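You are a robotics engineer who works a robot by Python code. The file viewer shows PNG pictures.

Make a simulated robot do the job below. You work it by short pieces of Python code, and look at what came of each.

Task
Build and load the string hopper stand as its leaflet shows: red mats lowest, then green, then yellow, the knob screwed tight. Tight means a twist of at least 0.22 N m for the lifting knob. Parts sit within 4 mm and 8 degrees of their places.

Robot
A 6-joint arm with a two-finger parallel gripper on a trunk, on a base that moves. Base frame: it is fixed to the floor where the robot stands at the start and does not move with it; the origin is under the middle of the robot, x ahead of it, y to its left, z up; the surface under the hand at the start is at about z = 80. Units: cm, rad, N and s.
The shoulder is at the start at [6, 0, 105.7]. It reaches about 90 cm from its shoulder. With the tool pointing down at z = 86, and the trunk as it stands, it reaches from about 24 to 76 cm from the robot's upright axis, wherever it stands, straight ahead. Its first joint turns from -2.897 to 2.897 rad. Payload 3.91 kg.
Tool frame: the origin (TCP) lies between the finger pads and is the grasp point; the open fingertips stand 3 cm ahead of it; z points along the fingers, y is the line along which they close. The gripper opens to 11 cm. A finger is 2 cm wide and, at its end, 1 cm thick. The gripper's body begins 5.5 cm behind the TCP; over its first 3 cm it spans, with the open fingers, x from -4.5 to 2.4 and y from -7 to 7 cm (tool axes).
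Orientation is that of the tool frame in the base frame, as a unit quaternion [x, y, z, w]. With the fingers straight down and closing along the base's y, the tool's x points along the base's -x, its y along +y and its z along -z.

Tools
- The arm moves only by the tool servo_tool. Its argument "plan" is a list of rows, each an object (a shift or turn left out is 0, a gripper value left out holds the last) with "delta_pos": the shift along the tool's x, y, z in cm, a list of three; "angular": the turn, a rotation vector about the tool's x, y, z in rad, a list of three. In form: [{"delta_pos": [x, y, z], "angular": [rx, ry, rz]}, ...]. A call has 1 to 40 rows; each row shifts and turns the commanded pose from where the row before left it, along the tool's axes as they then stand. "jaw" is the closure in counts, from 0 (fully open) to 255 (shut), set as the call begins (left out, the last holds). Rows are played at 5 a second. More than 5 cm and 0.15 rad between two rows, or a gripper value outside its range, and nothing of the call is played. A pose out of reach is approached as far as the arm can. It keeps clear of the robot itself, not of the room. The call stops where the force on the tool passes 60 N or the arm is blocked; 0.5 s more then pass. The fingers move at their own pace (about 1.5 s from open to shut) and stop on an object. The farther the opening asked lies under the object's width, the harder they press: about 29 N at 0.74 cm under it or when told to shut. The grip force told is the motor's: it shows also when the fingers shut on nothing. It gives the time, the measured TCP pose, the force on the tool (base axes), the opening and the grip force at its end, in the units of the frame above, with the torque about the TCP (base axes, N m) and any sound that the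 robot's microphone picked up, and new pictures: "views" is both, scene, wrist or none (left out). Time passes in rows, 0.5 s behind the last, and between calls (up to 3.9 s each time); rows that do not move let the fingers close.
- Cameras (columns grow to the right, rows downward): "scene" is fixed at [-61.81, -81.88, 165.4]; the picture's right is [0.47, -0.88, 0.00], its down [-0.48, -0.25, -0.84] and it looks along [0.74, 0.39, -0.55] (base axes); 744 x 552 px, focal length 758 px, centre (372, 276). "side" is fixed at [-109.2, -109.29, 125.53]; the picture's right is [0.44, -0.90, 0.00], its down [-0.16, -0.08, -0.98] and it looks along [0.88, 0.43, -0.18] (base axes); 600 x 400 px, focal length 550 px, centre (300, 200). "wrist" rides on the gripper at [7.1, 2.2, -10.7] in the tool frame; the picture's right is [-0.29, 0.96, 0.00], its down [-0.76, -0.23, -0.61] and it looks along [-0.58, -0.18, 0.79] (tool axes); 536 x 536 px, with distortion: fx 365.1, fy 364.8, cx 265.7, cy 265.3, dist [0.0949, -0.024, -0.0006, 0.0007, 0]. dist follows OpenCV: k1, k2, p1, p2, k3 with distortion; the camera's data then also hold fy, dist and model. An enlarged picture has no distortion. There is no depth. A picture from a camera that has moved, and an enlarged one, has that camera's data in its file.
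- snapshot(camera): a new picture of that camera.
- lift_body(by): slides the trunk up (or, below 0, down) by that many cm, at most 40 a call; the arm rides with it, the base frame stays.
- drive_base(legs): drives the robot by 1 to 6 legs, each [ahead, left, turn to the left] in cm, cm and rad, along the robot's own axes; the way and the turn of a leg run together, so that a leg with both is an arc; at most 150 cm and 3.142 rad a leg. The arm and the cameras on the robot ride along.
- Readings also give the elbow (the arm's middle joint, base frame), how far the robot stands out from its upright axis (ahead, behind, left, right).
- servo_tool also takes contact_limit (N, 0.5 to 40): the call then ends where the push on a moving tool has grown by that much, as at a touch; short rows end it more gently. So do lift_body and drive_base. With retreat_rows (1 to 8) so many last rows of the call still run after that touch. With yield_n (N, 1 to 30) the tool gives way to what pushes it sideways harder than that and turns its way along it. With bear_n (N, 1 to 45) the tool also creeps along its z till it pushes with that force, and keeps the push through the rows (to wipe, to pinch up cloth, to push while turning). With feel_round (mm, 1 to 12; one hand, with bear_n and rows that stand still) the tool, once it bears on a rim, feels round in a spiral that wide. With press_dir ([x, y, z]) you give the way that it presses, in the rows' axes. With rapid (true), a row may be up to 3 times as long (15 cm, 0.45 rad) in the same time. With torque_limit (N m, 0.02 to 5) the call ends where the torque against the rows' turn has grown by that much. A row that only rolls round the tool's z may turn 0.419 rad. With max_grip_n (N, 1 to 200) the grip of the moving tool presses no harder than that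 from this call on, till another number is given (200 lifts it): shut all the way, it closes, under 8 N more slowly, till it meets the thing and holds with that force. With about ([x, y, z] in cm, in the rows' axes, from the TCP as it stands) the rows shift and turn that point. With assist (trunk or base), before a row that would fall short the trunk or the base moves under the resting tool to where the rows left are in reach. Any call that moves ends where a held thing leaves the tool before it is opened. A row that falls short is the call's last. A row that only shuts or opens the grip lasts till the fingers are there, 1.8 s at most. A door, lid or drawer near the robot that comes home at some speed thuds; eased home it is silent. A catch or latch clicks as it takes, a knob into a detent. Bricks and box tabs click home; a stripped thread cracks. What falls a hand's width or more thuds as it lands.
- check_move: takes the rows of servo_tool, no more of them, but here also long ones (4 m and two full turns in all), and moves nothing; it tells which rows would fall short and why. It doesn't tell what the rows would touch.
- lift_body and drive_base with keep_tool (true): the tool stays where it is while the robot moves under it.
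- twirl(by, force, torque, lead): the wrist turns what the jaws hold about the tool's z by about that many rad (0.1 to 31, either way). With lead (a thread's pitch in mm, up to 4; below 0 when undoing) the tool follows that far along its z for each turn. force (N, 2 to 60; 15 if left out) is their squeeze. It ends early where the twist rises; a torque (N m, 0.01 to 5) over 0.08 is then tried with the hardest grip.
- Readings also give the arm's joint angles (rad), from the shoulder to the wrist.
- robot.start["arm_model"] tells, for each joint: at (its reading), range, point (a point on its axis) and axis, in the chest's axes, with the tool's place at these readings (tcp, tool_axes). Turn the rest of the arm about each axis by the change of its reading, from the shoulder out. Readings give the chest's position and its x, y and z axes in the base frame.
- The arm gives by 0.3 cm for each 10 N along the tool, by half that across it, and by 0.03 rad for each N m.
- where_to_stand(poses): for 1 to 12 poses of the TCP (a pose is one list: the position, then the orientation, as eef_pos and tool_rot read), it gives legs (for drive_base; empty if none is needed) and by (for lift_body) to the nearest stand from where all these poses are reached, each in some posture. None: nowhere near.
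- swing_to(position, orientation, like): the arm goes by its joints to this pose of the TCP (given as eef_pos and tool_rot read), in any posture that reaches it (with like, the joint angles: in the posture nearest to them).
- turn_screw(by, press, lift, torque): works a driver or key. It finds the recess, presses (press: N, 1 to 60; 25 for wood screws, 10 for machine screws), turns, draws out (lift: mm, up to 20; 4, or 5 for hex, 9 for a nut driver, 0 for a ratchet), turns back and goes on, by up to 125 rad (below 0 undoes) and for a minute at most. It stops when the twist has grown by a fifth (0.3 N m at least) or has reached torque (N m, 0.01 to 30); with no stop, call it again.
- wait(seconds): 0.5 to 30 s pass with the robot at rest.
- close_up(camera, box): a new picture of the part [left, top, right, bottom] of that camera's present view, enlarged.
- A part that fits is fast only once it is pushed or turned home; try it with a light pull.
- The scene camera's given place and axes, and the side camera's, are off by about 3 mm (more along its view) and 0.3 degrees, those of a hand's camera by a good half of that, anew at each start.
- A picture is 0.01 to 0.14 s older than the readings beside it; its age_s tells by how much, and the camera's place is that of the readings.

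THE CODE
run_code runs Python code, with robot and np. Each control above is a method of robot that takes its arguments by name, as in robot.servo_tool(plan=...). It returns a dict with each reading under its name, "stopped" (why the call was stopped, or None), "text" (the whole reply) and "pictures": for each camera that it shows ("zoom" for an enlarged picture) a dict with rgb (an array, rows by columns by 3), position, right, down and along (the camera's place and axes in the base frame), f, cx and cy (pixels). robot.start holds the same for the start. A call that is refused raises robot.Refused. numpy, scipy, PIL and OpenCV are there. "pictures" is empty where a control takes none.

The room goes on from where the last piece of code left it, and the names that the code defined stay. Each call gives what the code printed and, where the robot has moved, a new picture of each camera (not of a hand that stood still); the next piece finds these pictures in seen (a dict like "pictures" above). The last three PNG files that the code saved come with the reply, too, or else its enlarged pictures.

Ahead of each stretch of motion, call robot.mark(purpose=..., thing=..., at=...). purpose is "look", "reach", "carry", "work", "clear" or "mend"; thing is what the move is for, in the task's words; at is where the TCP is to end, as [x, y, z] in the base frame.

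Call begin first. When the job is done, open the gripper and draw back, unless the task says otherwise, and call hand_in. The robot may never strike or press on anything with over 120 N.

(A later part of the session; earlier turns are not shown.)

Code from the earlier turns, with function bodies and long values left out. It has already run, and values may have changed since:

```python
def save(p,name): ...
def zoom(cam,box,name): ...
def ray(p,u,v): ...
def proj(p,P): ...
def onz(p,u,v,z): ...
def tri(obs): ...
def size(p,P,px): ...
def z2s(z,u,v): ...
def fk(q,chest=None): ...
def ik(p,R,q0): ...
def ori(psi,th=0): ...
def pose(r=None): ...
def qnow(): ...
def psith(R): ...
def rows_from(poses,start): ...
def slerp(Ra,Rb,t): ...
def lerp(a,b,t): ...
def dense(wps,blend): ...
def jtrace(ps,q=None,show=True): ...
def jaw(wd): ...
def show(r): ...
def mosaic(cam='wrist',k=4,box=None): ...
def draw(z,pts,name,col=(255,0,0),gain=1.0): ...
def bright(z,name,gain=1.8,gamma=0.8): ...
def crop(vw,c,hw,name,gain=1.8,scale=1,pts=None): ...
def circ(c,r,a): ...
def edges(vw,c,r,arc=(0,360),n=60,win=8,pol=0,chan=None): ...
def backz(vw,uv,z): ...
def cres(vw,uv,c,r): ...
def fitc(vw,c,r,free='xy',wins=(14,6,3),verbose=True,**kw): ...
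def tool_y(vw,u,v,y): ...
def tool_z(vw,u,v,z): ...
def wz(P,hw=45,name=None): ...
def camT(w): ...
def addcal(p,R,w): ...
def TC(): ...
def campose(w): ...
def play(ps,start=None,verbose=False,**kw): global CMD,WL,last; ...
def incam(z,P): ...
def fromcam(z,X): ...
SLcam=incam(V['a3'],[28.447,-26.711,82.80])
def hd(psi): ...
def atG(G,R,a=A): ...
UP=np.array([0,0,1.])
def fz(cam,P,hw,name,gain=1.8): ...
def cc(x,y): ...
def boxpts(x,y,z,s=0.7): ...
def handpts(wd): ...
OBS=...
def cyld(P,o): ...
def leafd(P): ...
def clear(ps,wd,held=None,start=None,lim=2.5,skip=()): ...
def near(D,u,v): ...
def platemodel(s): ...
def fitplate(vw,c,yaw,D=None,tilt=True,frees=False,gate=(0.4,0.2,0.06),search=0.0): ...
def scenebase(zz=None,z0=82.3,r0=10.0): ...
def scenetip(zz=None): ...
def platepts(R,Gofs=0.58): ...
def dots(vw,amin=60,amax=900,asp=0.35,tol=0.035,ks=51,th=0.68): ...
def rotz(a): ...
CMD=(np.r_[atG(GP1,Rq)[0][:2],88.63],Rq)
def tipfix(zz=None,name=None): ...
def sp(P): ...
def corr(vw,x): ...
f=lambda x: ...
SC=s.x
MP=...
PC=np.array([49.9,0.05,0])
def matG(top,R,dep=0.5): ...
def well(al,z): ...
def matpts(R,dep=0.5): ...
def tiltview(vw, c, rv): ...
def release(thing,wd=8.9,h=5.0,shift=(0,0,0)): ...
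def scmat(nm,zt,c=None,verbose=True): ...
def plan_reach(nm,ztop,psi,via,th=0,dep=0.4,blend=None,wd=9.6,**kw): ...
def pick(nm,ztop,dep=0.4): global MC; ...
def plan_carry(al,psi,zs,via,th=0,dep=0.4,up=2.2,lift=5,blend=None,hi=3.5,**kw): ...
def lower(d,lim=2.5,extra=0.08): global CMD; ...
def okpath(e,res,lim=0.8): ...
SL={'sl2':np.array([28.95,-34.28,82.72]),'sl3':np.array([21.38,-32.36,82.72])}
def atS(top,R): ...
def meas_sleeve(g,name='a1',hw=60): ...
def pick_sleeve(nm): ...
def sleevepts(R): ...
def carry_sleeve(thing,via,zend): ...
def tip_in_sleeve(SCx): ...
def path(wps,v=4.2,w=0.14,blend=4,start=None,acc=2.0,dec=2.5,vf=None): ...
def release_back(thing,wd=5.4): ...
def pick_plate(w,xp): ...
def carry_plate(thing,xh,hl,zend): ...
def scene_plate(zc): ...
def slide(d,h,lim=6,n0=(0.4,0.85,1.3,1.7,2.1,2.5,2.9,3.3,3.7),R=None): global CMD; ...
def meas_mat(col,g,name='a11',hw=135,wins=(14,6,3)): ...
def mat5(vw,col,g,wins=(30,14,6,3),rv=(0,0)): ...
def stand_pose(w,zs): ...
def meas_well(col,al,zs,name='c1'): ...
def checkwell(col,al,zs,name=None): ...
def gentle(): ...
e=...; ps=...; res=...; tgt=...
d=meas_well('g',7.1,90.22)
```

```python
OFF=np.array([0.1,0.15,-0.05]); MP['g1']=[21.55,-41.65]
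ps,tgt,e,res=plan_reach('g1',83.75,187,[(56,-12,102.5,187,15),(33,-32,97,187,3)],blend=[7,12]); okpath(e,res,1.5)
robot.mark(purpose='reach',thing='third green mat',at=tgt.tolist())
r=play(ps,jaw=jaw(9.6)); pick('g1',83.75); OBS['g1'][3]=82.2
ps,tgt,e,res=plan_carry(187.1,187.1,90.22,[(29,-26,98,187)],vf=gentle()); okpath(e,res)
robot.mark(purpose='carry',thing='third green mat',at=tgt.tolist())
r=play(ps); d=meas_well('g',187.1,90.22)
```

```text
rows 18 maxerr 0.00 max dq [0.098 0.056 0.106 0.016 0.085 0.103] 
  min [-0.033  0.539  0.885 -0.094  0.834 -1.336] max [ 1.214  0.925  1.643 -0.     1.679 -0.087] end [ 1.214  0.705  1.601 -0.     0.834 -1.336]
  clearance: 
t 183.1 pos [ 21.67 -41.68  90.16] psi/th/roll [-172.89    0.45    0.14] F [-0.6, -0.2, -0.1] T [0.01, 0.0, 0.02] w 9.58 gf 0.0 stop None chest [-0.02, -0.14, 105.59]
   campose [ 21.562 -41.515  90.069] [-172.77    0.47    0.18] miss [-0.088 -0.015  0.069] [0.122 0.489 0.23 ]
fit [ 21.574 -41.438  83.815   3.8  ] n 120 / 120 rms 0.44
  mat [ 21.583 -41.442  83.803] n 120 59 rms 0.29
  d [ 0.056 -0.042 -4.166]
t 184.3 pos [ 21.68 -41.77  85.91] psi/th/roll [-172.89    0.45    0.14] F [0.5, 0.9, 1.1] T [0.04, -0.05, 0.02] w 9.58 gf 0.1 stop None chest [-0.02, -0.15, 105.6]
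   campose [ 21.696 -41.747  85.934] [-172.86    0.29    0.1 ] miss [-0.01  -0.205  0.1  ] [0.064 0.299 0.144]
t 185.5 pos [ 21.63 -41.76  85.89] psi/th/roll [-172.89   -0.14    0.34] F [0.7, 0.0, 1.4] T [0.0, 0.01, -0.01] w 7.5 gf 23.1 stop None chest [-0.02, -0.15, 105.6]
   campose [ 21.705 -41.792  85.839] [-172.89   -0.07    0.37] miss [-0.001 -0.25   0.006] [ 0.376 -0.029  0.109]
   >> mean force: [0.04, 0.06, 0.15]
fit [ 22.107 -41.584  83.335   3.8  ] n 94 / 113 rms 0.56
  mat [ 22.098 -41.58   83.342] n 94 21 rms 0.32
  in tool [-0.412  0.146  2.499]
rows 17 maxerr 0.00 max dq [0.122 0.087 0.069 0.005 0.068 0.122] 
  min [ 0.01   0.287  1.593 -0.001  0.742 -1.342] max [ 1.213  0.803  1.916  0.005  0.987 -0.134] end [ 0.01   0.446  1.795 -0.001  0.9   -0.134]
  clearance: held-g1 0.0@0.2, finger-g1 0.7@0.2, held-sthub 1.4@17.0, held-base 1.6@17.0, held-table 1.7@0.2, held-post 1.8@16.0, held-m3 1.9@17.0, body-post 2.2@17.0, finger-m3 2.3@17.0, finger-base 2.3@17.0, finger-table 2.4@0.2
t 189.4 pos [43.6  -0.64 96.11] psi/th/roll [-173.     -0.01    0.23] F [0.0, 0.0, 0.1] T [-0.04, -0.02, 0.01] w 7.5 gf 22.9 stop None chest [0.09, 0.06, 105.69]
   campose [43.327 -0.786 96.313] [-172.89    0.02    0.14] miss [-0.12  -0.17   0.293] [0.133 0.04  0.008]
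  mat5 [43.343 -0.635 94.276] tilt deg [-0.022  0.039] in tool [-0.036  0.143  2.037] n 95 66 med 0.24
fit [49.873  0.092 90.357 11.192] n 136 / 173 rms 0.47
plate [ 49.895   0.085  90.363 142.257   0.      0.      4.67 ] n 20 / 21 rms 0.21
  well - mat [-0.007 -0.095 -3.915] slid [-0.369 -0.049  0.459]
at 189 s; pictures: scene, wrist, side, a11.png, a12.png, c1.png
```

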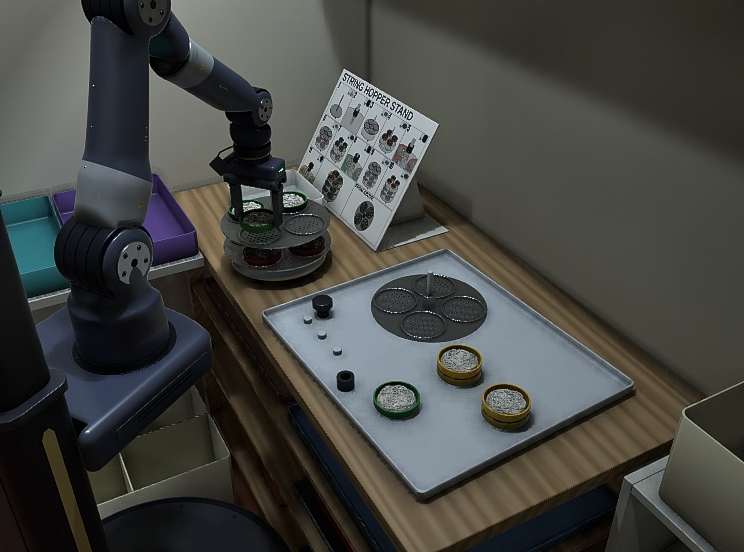

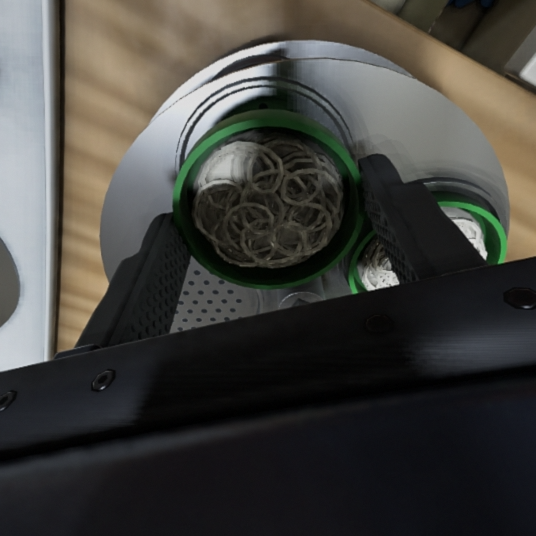

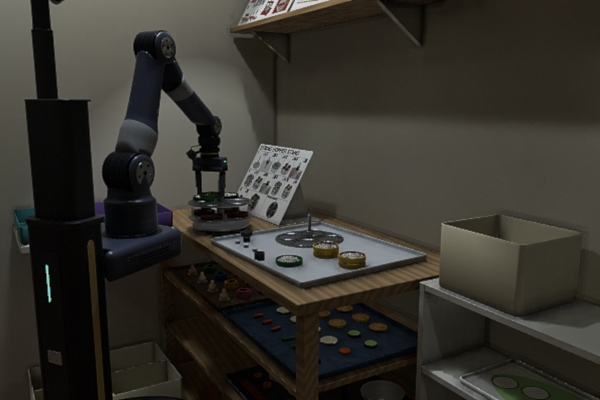

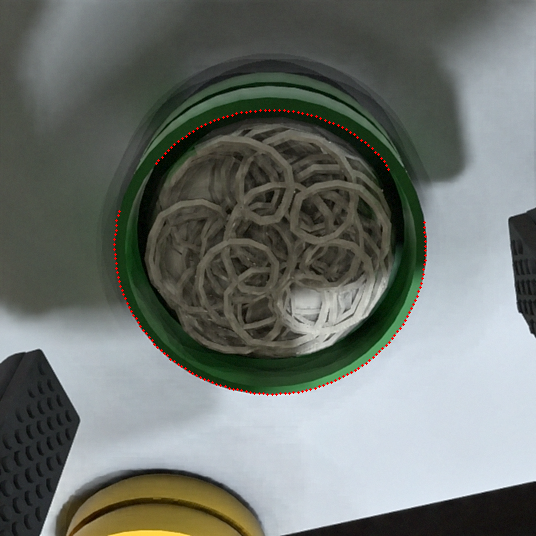

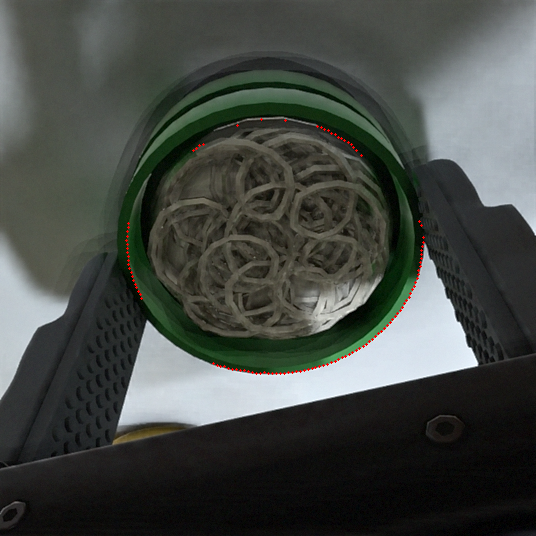

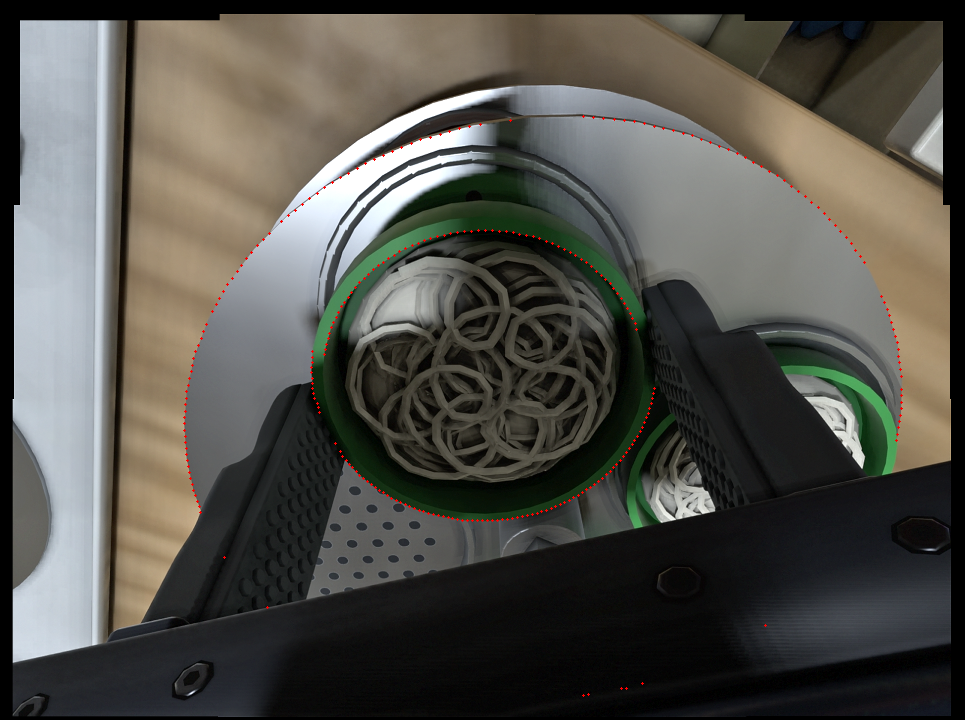

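```python
r=lower(d,extra=0.04); r=release('third green mat',h=5.5,shift=0.6*hd(187)); checkwell('g',187.1,90.22,'c2')
OBS['m2']=[*well(187.1,0)[:2],3.8,91.85]
ps,tgt,e,res=plan_reach('g1',82.15,225,[(31,-22,98,205)]); okpath(e,res,1.3)
robot.mark(purpose='reach',thing='fourth green mat',at=tgt.tolist())
r=play(ps,jaw=jaw(9.6)); pick('g1',82.15); del OBS['g1']
ps,tgt,e,res=plan_carry(277.1,277.1,90.22,[(32,-28,98,245)],vf=gentle()); okpath(e,res)
robot.mark(purpose='carry',thing='fourth green mat',at=tgt.tolist())
r=play(ps); d=meas_well('g',277.1,90.22)
```

```text
t 191.5 pos [43.31 -0.84 93.88] psi/th/roll [-173.     -0.01    0.11] F [-0.3, 0.2, 0.3] T [0.01, -0.01, 0.0] w 7.5 gf 22.6 stop stopped in row 6: the force on the tool changed by as much as was asked; the commanded pose now lies on the row's line, as far along as the tool got chest [0.09, 0.06, 105.68]
   campose [43.273 -0.709 93.809] [-172.85    0.04    0.21] miss [-0.166  0.002  0.194] [0.203 0.065 0.051]
   >> stopped in row 6: the force on the tool changed by as much as was asked; the commanded pose now lies on the row's line, as far along as the tool got
   CMD reset
  went down 2.21 of 2.40
t 194.0 pos [42.77 -1.07 99.36] psi/th/roll [-173.     -0.01    0.11] F [-1.2, -0.2, 0.0] T [-0.02, 0.0, 0.02] w 8.88 gf 0.2 stop None chest [0.08, 0.06, 105.68]
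   campose [42.652 -1.011 99.261] [-172.96    0.05    0.17] miss [-0.192 -0.227 -0.054] [ 0.164  0.068 -0.065]
fit [49.876  0.236 90.178 11.192] n 135 / 158 rms 0.38
plate [ 49.871   0.234  90.213 142.174   0.      0.      4.67 ] n 40 / 40 rms 0.10
  mat5 [43.3   -0.619 91.752] tilt deg [0.09  0.025] in tool [-0.698  0.287  7.509] n 110 70 med 0.24
  SEAT mat - well [-0.018 -0.037  1.548]
rows 15 maxerr 0.00 max dq [0.119 0.073 0.064 0.004 0.024 0.171] 
  min [ 0.031  0.288  1.603 -0.001  0.793 -1.997] max [ 1.212  0.742  1.93   0.003  0.991 -0.155] end [ 1.212  0.742  1.603 -0.     0.796 -1.997]
  clearance: 
t 198.1 pos [ 21.45 -41.85  88.31] psi/th/roll [-134.82   -0.17   -0.19] F [-1.1, -0.8, 0.6] T [0.01, 0.01, -0.01] w 9.66 gf 0.1 stop None chest [-0.02, -0.1, 105.67]
   campose [ 21.609 -41.778  88.388] [-134.93   -0.14   -0.24] miss [-0.041 -0.278 -0.012] [-0.073 -0.266  0.067]
fit [ 21.594 -41.709  82.237   3.8  ] n 120 / 120 rms 0.23
  mat [ 21.589 -41.713  82.244] n 120 60 rms 0.12
  d [ 0.046 -0.009 -4.044]
t 199.2 pos [ 21.57 -41.72  84.25] psi/th/roll [-134.82   -0.32   -0.13] F [0.5, -0.3, -0.5] T [-0.02, -0.01, 0.03] w 9.66 gf 0.1 stop None chest [-0.01, -0.12, 105.66]
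   campose [ 21.493 -41.784  84.165] [-134.84   -0.22   -0.14] miss [-0.204 -0.275 -0.191] [ 0.052 -0.254  0.156]
t 200.4 pos [ 21.64 -41.66  84.25] psi/th/roll [-134.87   -0.04    0.11] F [-0.1, 0.3, 0.6] T [-0.02, 0.01, 0.03] w 7.45 gf 22.3 stop None chest [-0.02, -0.11, 105.66]
   campose [ 21.653 -41.732  84.151] [-134.87    0.07    0.1 ] miss [-0.043 -0.223 -0.205] [0.021 0.123 0.13 ]
   >> mean force: [0.06, 0.14, -0.15]
fit [ 21.577 -41.599  82.092   3.8  ] n 108 / 111 rms 0.43
  mat [ 21.57  -41.605  82.101] n 108 60 rms 0.19
  in tool [-0.034  0.144  2.051]
rows 17 maxerr 0.00 max dq [0.104 0.079 0.066 0.002 0.067 0.026] 
  min [ 0.137  0.418  1.503 -0.002  0.707 -1.997] max [ 1.211  0.836  1.763 -0.     1.068 -1.83 ] end [ 0.137  0.615  1.524 -0.001  1.002 -1.831]
  clearance: held-table 0.2@0.2, finger-table 0.9@0.2, held-sthub 1.4@17.0, held-base 1.6@17.0, held-post 1.8@16.0, held-m0 1.9@17.0, held-m2 2.0@17.0, body-post 2.2@17.0, finger-m0 2.3@17.0, finger-base 2.3@17.0, finger-m2 2.3@17.0
t 204.3 pos [50.83 -6.49 95.92] psi/th/roll [-83.19  -0.24  -0.1 ] F [-0.1, 0.3, 0.1] T [-0.02, -0.02, -0.05] w 7.45 gf 22.3 stop None chest [0.09, 0.03, 105.62]
   campose [50.741 -6.483 96.051] [-83.21  -0.2   -0.12] miss [-0.075 -0.13   0.031] [ 0.208 -0.096 -0.305]
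  mat5 [50.599 -6.463 94.018] tilt deg [ 0.406 -0.04 ] in tool [-0.03   0.143  2.033] n 90 66 med 0.24
fit [49.86   0.067 90.284 11.192] n 152 / 187 rms 0.55
  well - mat [ 0.077 -0.023 -3.734] slid [ 0.002 -0.003  0.016]
at 204 s; pictures: scene, wrist, side, a11.png, a12.png, c1.png
```

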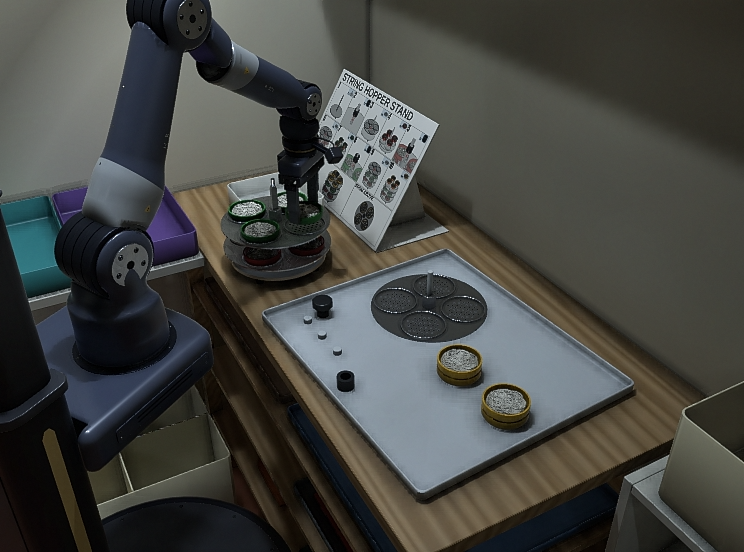

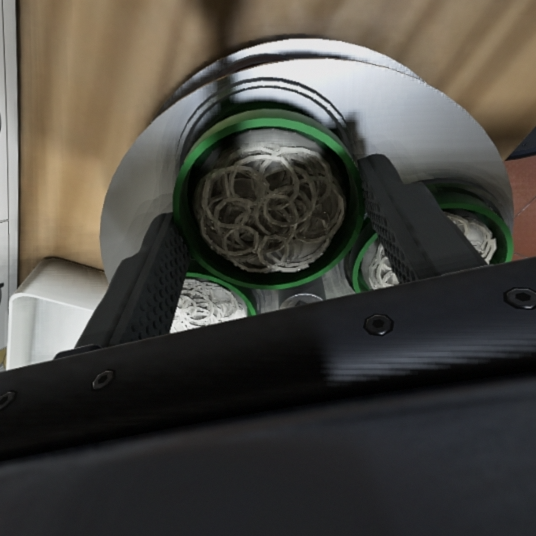

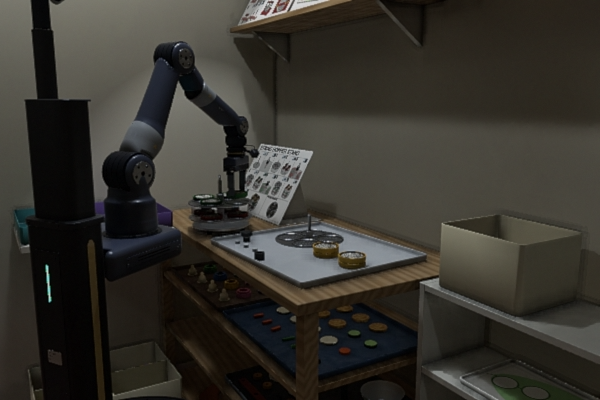

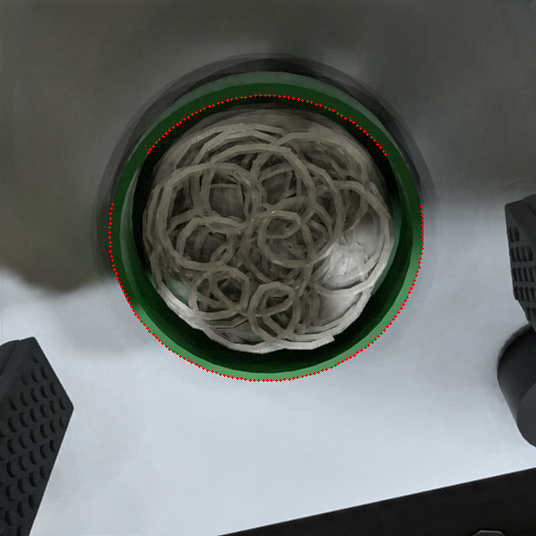

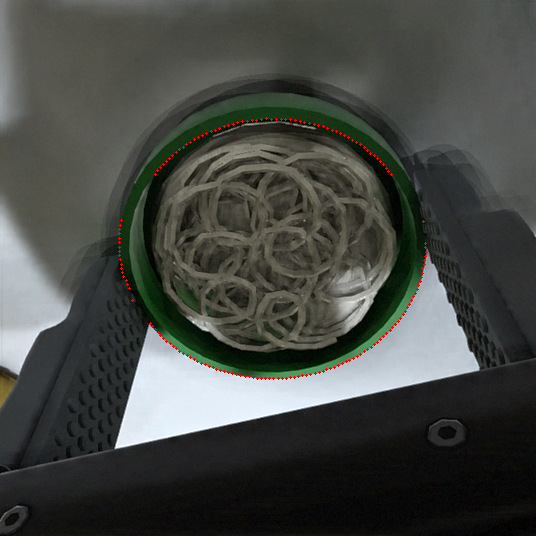

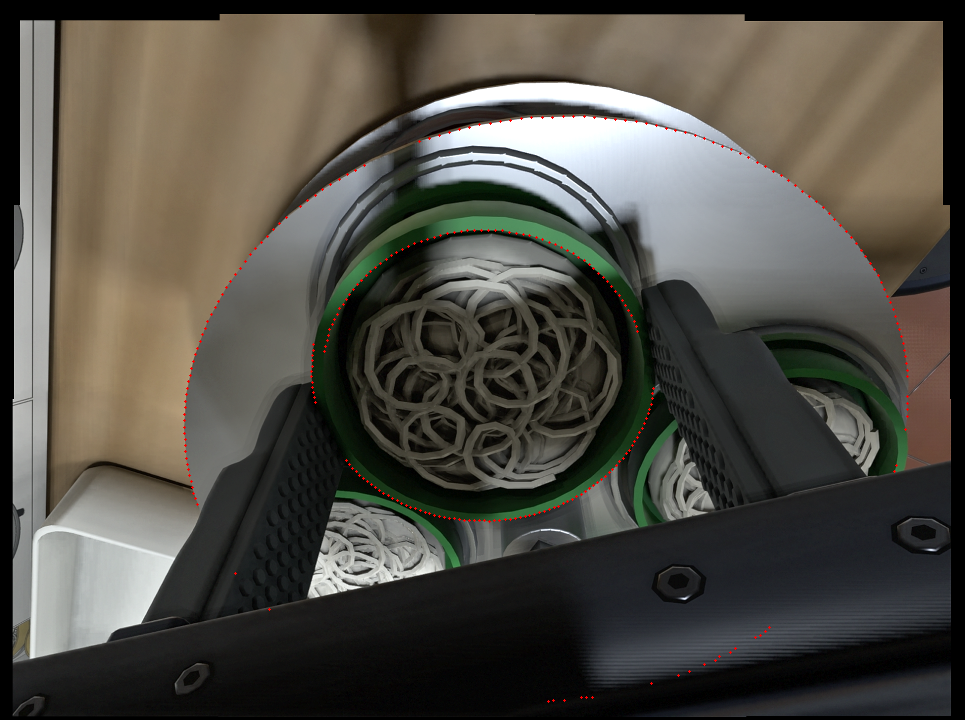

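```python
r=lower(d,extra=0.02); r=release('fourth green mat',h=5.5,shift=0.6*hd(277)); checkwell('g',277.1,90.22,'c2')
OBS['m1']=[*well(277.1,0)[:2],3.8,91.85]
Rs=ori(-110,45)
wps=[(np.array([38,-19,100.]),ori(-97,20)),atS(SL['sl3']+OFF+4*UP,Rs)]
ps=path(wps,start=CMD,blend=[12],dec=3); Q,e=jtrace(ps); res=clear(ps,8.9); okpath(e,res); clear([atS(SL['sl3'],Rs)],5.4,start=ps[-1])
t=robot.check_move(plan=rows_from(ps+[atS(SL['sl3'],Rs)],CMD))['text']; print(t); assert 'every row' in t
robot.mark(purpose='reach',thing='third sleeve',at=atS(SL['sl3'],Rs)[0].tolist())
r=play(ps,jaw=jaw(5.4))
SC3=pick_sleeve('sl3')
```

```text
t 206.2 pos [50.8  -6.45 93.92] psi/th/roll [-83.19  -0.24  -0.1 ] F [0.3, 0.3, 0.2] T [-0.08, -0.03, 0.01] w 7.45 gf 22.3 stop stopped in row 5: the force on the tool changed by as much as was asked; the commanded pose now lies on the row's line, as far along as the tool got chest [0.09, 0.03, 105.61]
   campose [50.784 -6.41  93.734] [-83.16  -0.22  -0.07] miss [-0.109 -0.034 -0.082] [ 0.222 -0.039 -0.256]
   >> stopped in row 5: the force on the tool changed by as much as was asked; the commanded pose now lies on the row's line, as far along as the tool got
   CMD reset
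  went down 2.22 of 2.20
t 208.5 pos [50.88 -7.08 99.22] psi/th/roll [-83.19  -0.32  -0.02] F [0.4, 0.8, -0.2] T [0.04, -0.01, -0.02] w 8.84 gf 0.0 stop None chest [0.09, 0.03, 105.61]
   campose [50.889 -7.039 99.093] [-83.17  -0.29  -0.03] miss [-0.078 -0.067 -0.204] [ 0.288  0.004 -0.273]
fit [49.861  0.089 90.105 11.192] n 141 / 184 rms 0.50
  mat5 [50.67  -6.343 91.651] tilt deg [0.182 0.037] in tool [-0.68   0.138  7.446] n 110 70 med 0.23
  SEAT mat - well [-0.007  0.122  1.546]
rows 13 maxerr 0.00 max dq [0.062 0.08  0.084 0.24  0.062 0.239] 
  min [ 0.161  0.363  1.487 -1.634  0.683 -1.852] max [ 0.69   0.702  2.173  0.005  1.087 -0.38 ] end [ 0.69   0.702  2.173 -1.634  0.732 -0.38 ]
  clearance: 
  clearance: finger-table 0.4@1.0, finger-sl3 1.1@0.8
every row is in reach
t 211.6 pos [ 22.04 -31.09  87.7 ] psi/th/roll [-110.01   44.92    0.01] F [0.4, 0.1, 0.2] T [0.03, 0.0, 0.0] w 5.43 gf 0.0 stop None chest [0.05, -0.02, 105.62]
   campose [ 22.034 -31.155  87.693] [-110.17   44.96    0.05] miss [-0.05  -0.215  0.039] [ 0.056  0.035 -0.167]
fit [ 21.422 -32.279  82.835   1.5  ] n 49 / 53 rms 0.29
fit [ 21.423 -32.296  82.782   0.92 ] n 53 / 55 rms 0.28
  sleeve [ 21.422 -32.295  82.788]
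  d [-0.005  0.111 -3.922]
t 212.7 pos [ 21.93 -30.97  84.6 ] psi/th/roll [-110.06   46.24    1.37] F [0.2, -2.7, 33.3] T [-0.12, 1.23, 0.01] w 5.39 gf 0.1 stop None chest [-0.06, 0.01, 105.71]
   campose [ 21.912 -31.021  84.553] [-110.19   46.26    1.51] miss [-0.166 -0.191  0.821] [-0.654  1.85  -0.171]
   CMD reset
Traceback (most recent call last):
  File "code74", line 10, in <module>
    SC3=pick_sleeve('sl3')
  File "code57", line 14, in pick_sleeve
    r=play(ps); assert not r['stopped'] and np.linalg.norm(r['wrist_force'])<4
                       ^^^^^^^^^^^^^^^^^^^^^^^^^^^^^^^^^^^^^^^^^^^^^^^^^^^^^^^
AssertionError
at 213 s; pictures: scene, wrist, side, c2.png, a1.png
```

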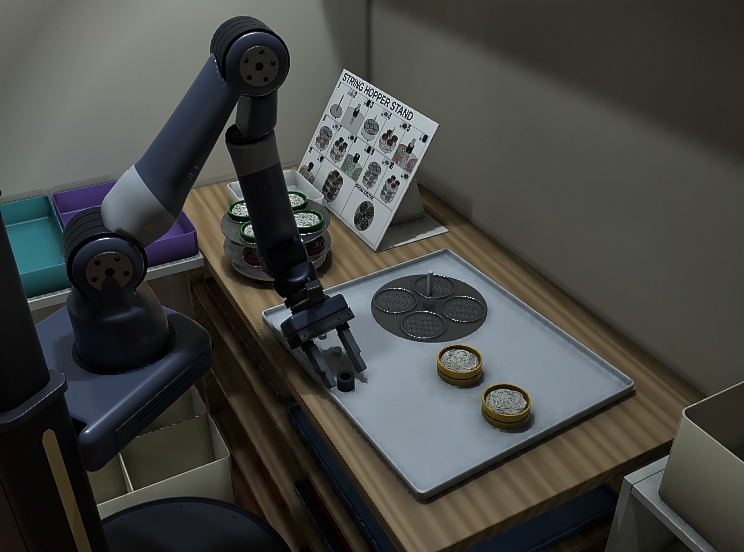

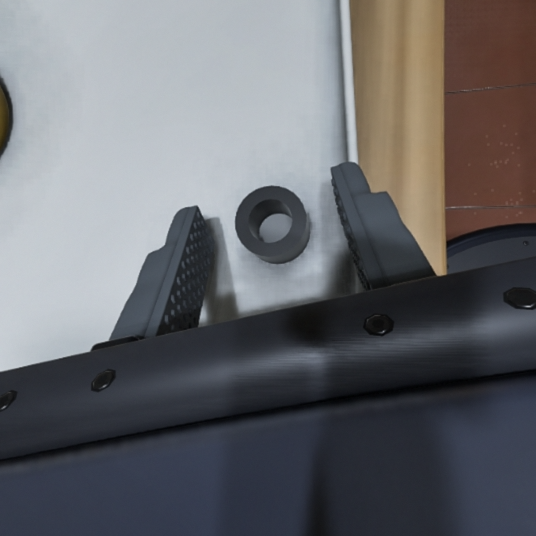

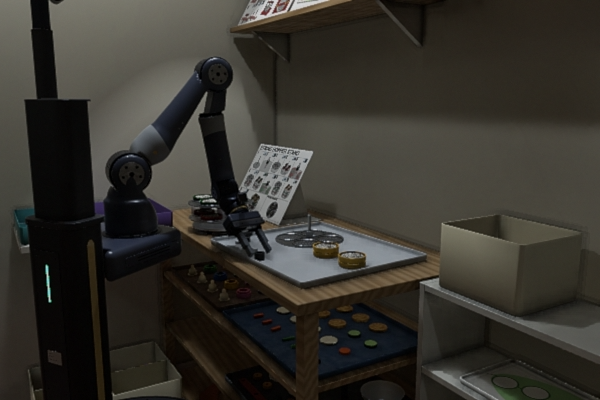

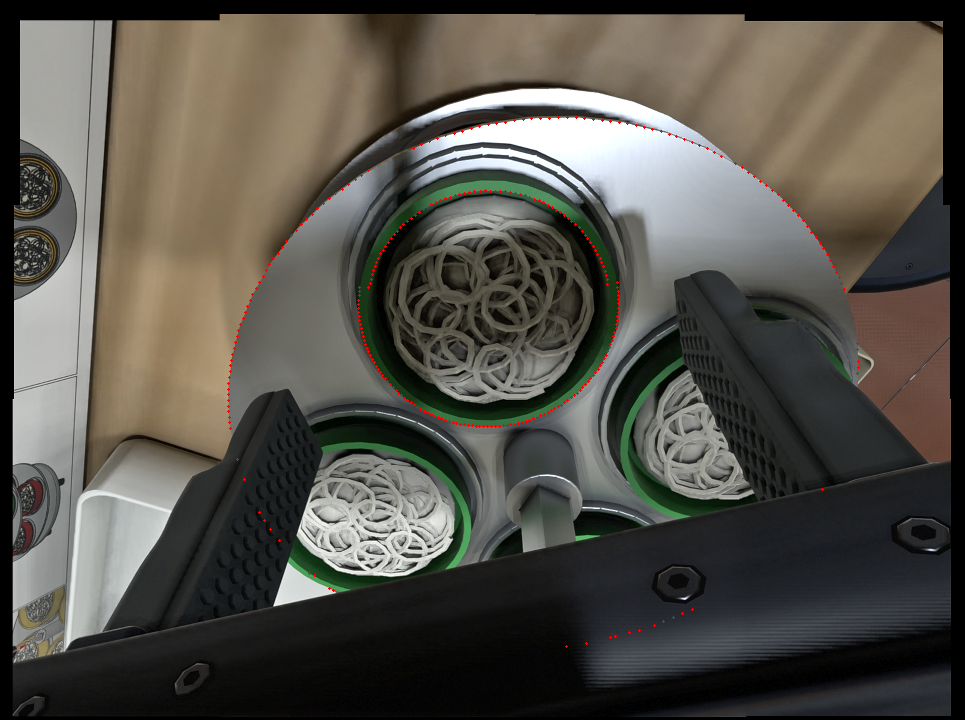

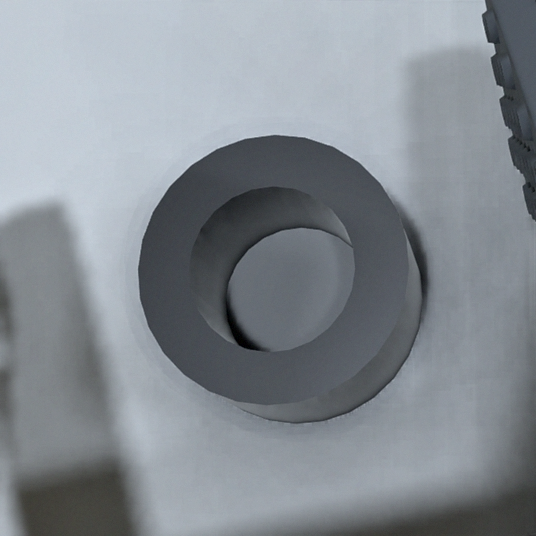

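```python
w=mosaic(k=3); bright(w,'c1',1.6); zs=fz('scene',[20,-32,82],35,'e1')
p,R=pose(); print('finger corners',np.array([[x,y,3] for x in(1,-1) for y in(2.7,3.7)])@R.T+p)
for zz in(81.8,82.0): print([onz(WL,u,v,zz) for u,v in[(340,10),(348,160),(350,10),(357,160)]])
```

```text
finger corners [[ 18.384 -32.718  83.312]
 [ 17.445 -32.375  83.336]
 [ 18.826 -31.406  81.868]
 [ 17.887 -31.063  81.892]]
[array([ 13.688, -38.85 ,  81.8  ]), array([ 17.088, -32.933,  81.8  ]), array([ 13.369, -38.558,  81.8  ]), array([ 16.794, -32.709,  81.8  ])]
[array([ 13.785, -38.705,  82.   ]), array([ 17.141, -32.865,  82.   ]), array([ 13.47 , -38.416,  82.   ]), array([ 16.85 , -32.644,  82.   ])]
at 213 s; pictures: c1.png, e1.png
```

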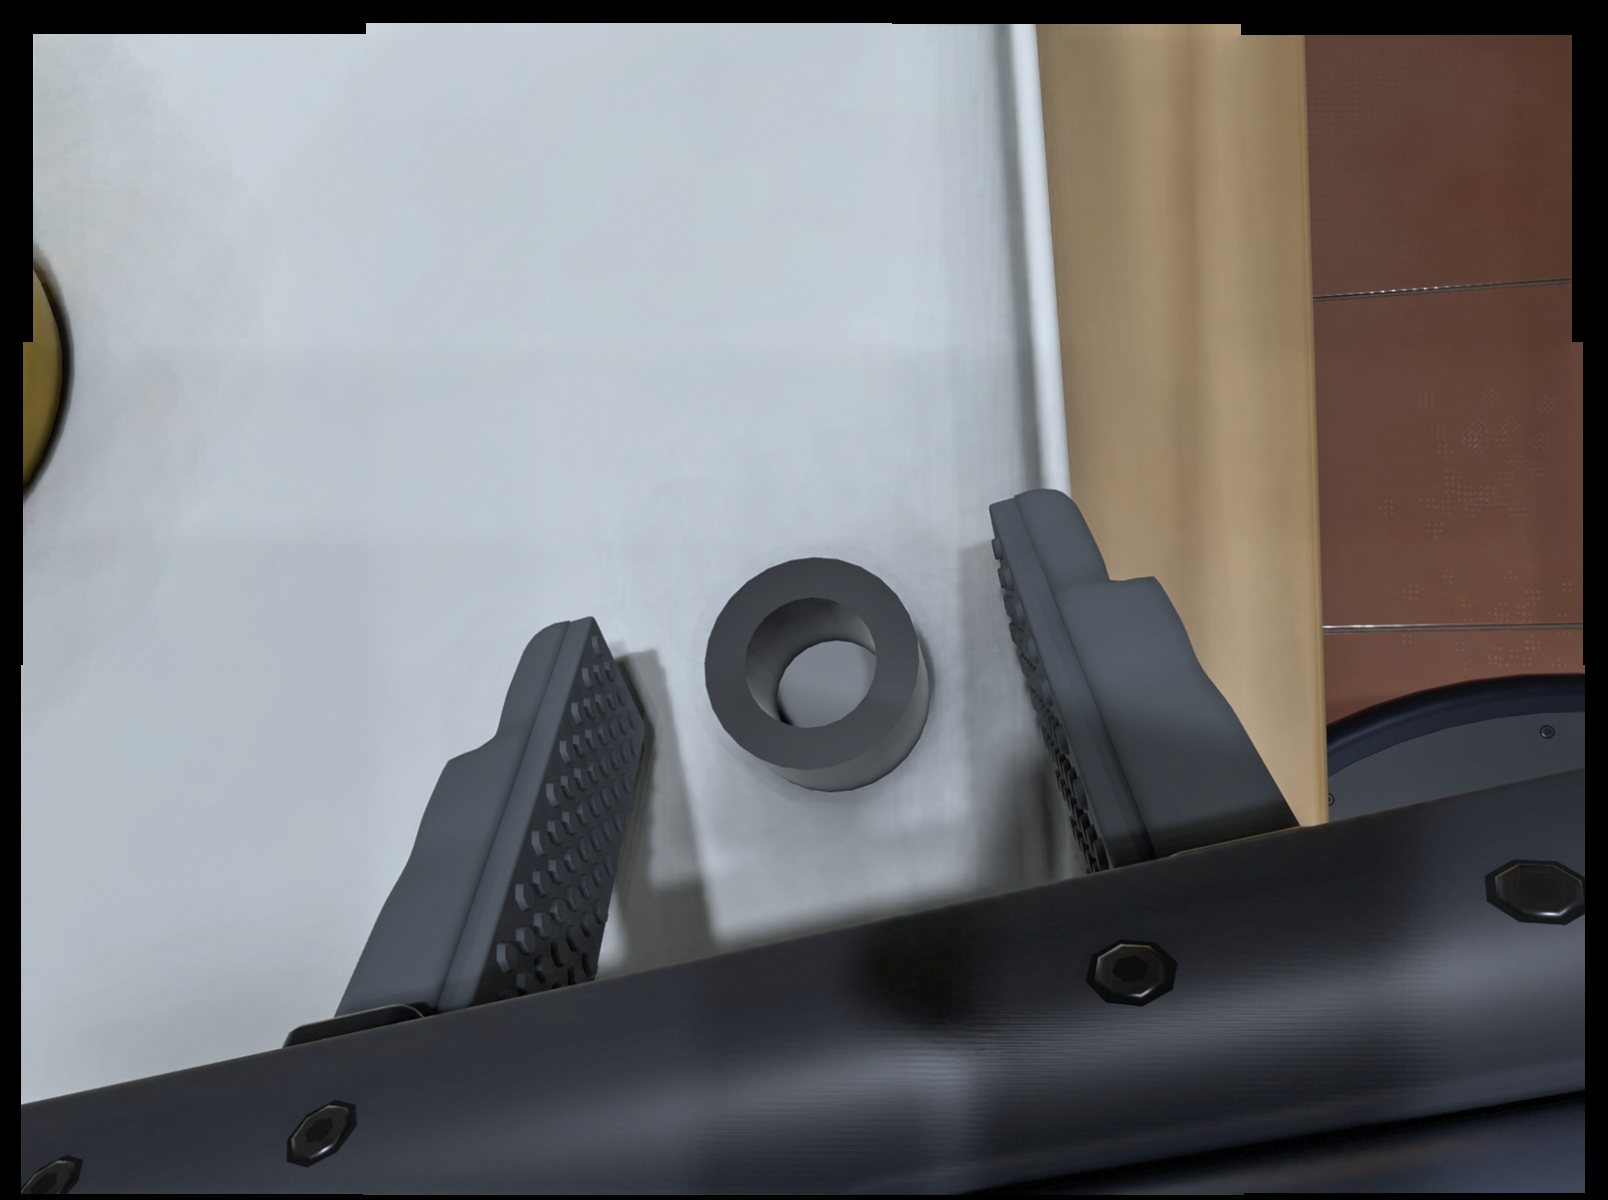

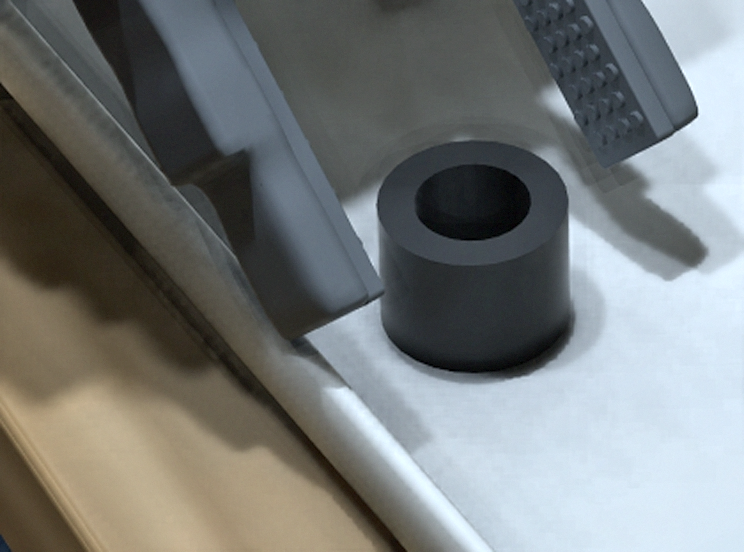

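```python
CMD=(np.array([22.078,-30.830,83.732]),Rs)
robot.mark(purpose='mend',thing='third sleeve',at=(CMD[0]+1.3*UP).tolist())
r=play([(CMD[0]+0.6*UP,Rs),(CMD[0]+1.3*UP,Rs)])
z,c=meas_sleeve(SL['sl3']); d=c-fromcam(z,SLcam); print(d, 'lateral',d@Rs[:,1])
```

```text
t 213.6 pos [ 21.97 -31.06  84.91] psi/th/roll [-110.07   44.95    0.16] F [-0.8, 0.7, -0.1] T [-0.02, 0.01, -0.01] w 5.42 gf 0.0 stop None chest [0.09, -0.02, 105.8]
   campose [ 21.898 -30.943  84.979] [-110.08   45.      0.19] miss [-0.18  -0.113 -0.053] [ 0.063  0.177 -0.08 ]
fit [ 21.326 -32.314  82.763   1.5  ] n 60 / 60 rms 0.32
fit [ 21.327 -32.316  82.757   0.92 ] n 60 / 60 rms 0.31
  sleeve [ 21.326 -32.317  82.754]
[ 0.037 -0.125 -1.244] lateral -0.07710060116980343
at 214 s; pictures: scene, wrist, side, a1.png
```

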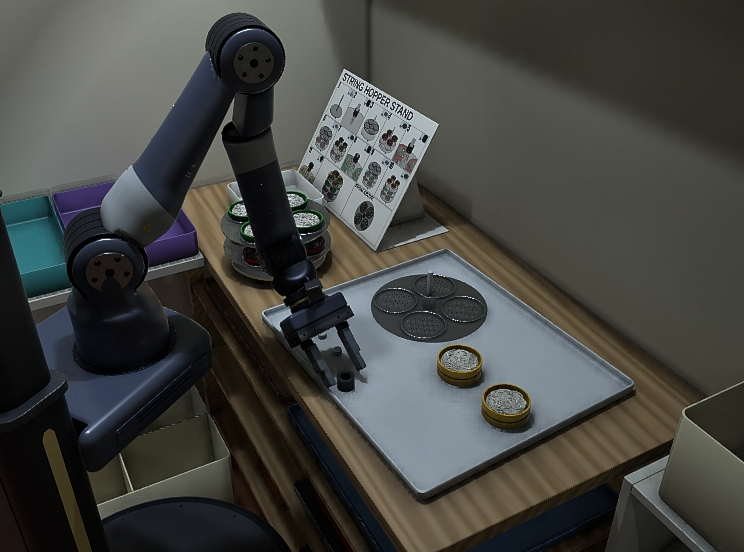

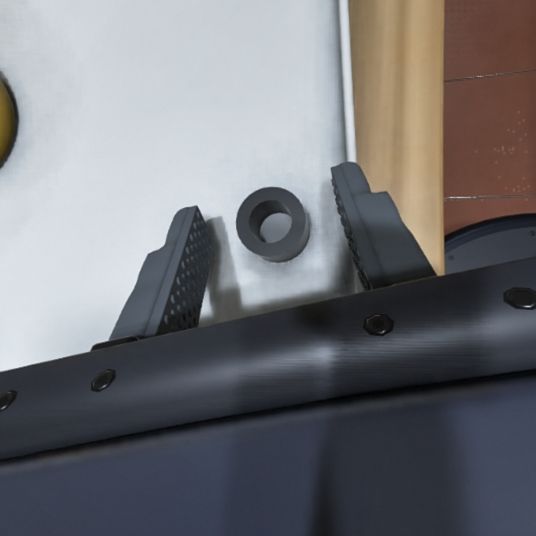

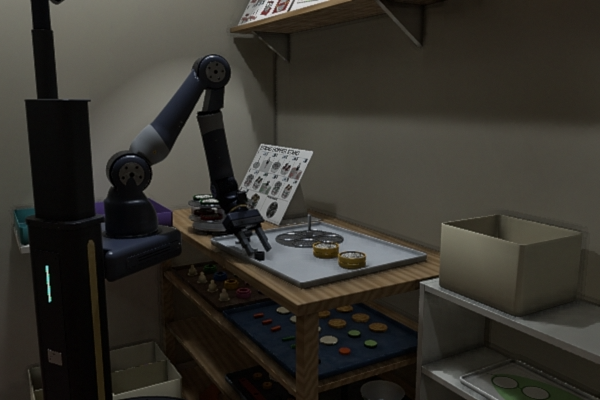

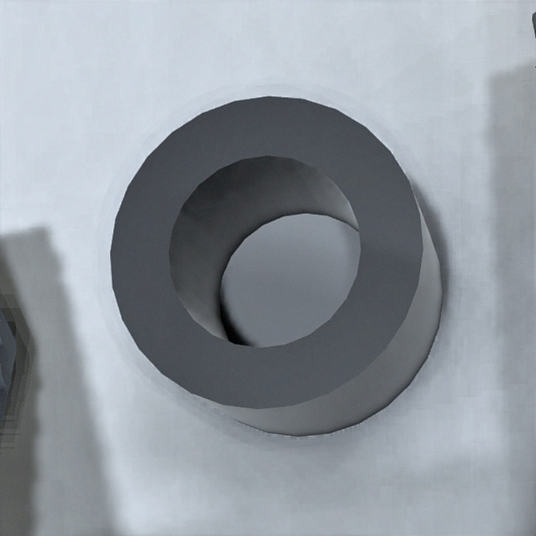

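```python
p0=CMD[0].copy(); robot.mark(purpose='reach',thing='third sleeve',at=(p0+d).tolist())
ps=[(p0+d*[.5,.5,0],Rs),(p0+d*[1,1,0.02],Rs),(p0+d*[1,1,0.05],Rs)]+[(p0+d*[1,1,k],Rs) for k in(.3,.65,1)]
r=play(ps,jaw=jaw(3.8),contact_limit=4); assert not r['stopped'] and np.linalg.norm(r['wrist_force'])<4
r=play([CMD],jaw=255,max_grip_n=20); assert 2.6<r['grip_width']<3.1
z,c=meas_sleeve(fromcam(WL,SLcam),'a3'); print('  vs ref',c-fromcam(z,SLcam)); del OBS['sl3']; SC3=incam(z,c)
r=carry_sleeve('third sleeve',atG([33,-18,104.5],ori(-85,45)),96)
z,st=tip_in_sleeve(SC3)
```

```text
t 215.7 pos [ 22.05 -31.12  83.77] psi/th/roll [-110.07   44.95    0.16] F [0.4, -0.5, 0.4] T [0.0, 0.02, -0.01] w 3.82 gf 0.0 stop None chest [0.09, -0.02, 105.83]
   campose [ 22.027 -31.102  83.719] [-110.14   45.01    0.22] miss [-0.088 -0.148 -0.069] [ 0.072  0.211 -0.14 ]
t 216.6 pos [ 22.09 -31.11  83.74] psi/th/roll [-110.07   44.95    0.16] F [0.4, -1.1, -0.1] T [-0.03, -0.01, 0.0] w 2.92 gf 19.0 stop None chest [0.09, -0.02, 105.83]
   campose [ 22.061 -31.093  83.691] [-110.15   45.06    0.23] miss [-0.054 -0.138 -0.097] [ 0.027  0.235 -0.15 ]
   >> mean force: [-0.25, 0.01, 0.26]
fit [ 21.476 -32.273  82.662   1.5  ] n 49 / 56 rms 0.34
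fit [ 21.477 -32.275  82.656   0.92 ] n 55 / 58 rms 0.31
  sleeve [ 21.476 -32.275  82.656]
  vs ref [ 0.026  0.067 -0.054]
rows 17 maxerr 0.00 max dq [0.111 0.123 0.072 0.132 0.07  0.148] 
  min [-0.375  0.134  1.733 -1.763  0.733 -1.218] max [ 0.695  0.852  2.227 -0.915  1.089 -0.209] end [-0.375  0.462  1.747 -0.946  1.041 -1.169]
  clearance: held-table 0.3@0.2, held-post 0.6@16.0, finger-table 0.6@0.2, finger-post 1.0@16.0
t 221.1 pos [ 49.43   1.29 102.98] psi/th/roll [-60.31  44.83   0.2 ] F [-0.3, -0.2, -0.1] T [-0.02, 0.01, -0.01] w 2.92 gf 18.4 stop None chest [0.08, 0.05, 105.64]
   campose [ 49.39    1.302 102.902] [-60.29  44.94   0.11] miss [ 0.013 -0.219  0.052] [-0.005  0.128 -0.291]
fit [ 49.925   0.087 101.862   0.92 ] n 55 / 56 rms 0.42
at 221 s; pictures: scene, wrist, side, a3.png, a5.png
```

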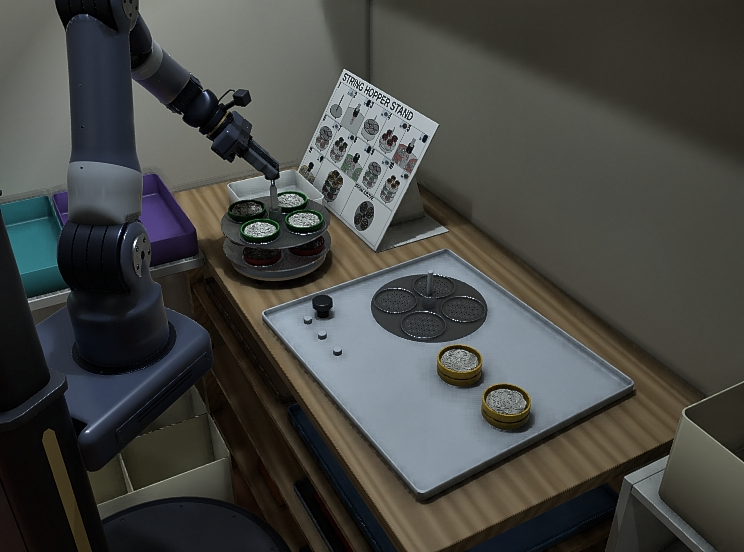

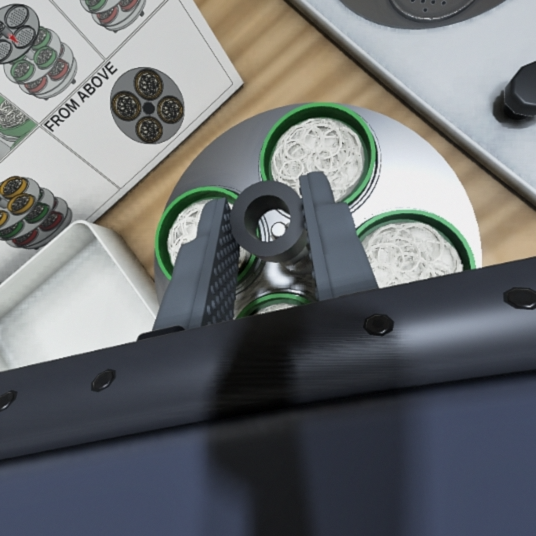

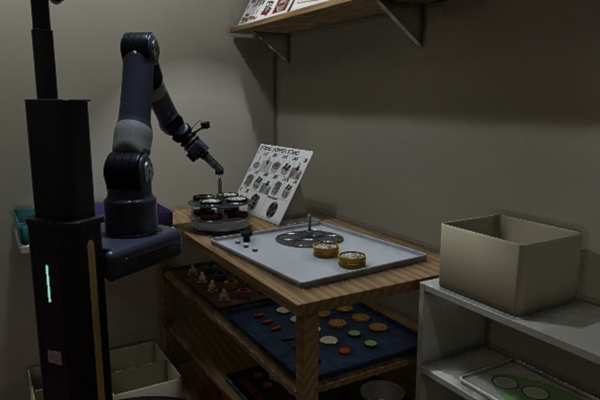

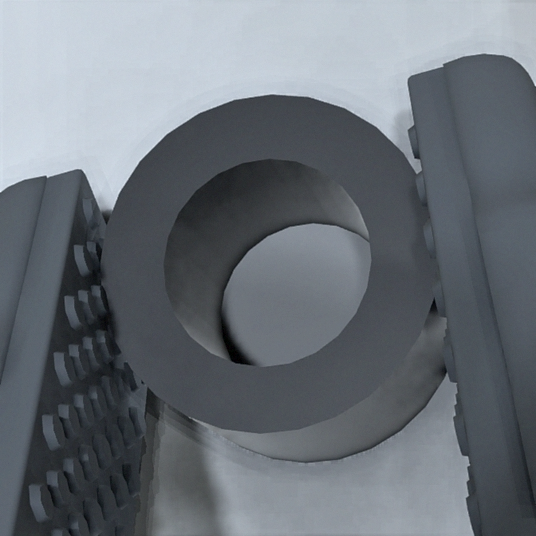

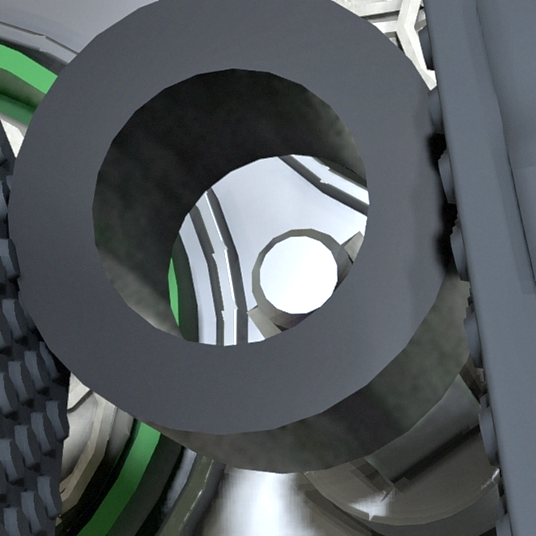

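```python
tip,_=fitc(z,onz(z,298,274,99.52),0.299,'xyz',wins=(8,3),pol=-1)
t2=onz(z,*proj(z,tip[:3])[0],99.52); d=(t2-st[:3]); print(d); assert np.linalg.norm(d[:2])<0.3
r=slide(d*0.7,st[2]-2.2-92.9+0.35)
print('sleeve bottom',fromcam(WL,SC3)-2.2*UP)
zd=fz('side',PC+94*UP,30,'e2',2.5)
zs=corr(fz('scene',[48.9,-35.7,81],64,None),SC); Ds=dots(zs,15,300,0.1,0.12,21); print(len(Ds))
for y0 in np.arange(54,68,4.): 
    try: x=fitplate(zs,[48.95,-35.05,80.95],y0,Ds,search=.3)
    except Exception as e_: print(e_)
```

```text
fit [49.89   0.037 99.446  0.299] n 60 / 60 rms 0.20
[-0.051 -0.039 -2.342]
t 224.7 pos [49.3   1.37 96.04] psi/th/roll [-60.14  44.98   0.04] F [-0.1, -0.4, 5.3] T [-0.09, -0.02, 0.02] w 2.92 gf 18.6 stop None chest [0.07, 0.05, 105.66]
   campose [49.309  1.397 96.128] [-60.2   45.09   0.11] miss [-0.033 -0.096  0.389] [-0.135  0.048 -0.203]
  went down 7.11 of 7.11
sleeve bottom [49.838  0.19  92.895]
161
plate [ 51.617 -34.263  79.171  58.884   2.373  -2.607   4.67 ] n 62 / 161 rms 0.74
plate [ 48.752 -35.256  80.997  60.329   0.005   0.106   4.67 ] n 159 / 161 rms 0.11
plate [ 48.752 -35.256  80.997  60.329   0.005   0.106   4.67 ] n 159 / 161 rms 0.11
plate [ 48.172 -35.771  81.787  65.109   0.966  -0.111   4.67 ] n 13 / 161 rms 0.84
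at 225 s; pictures: scene, wrist, side, e2.png
```

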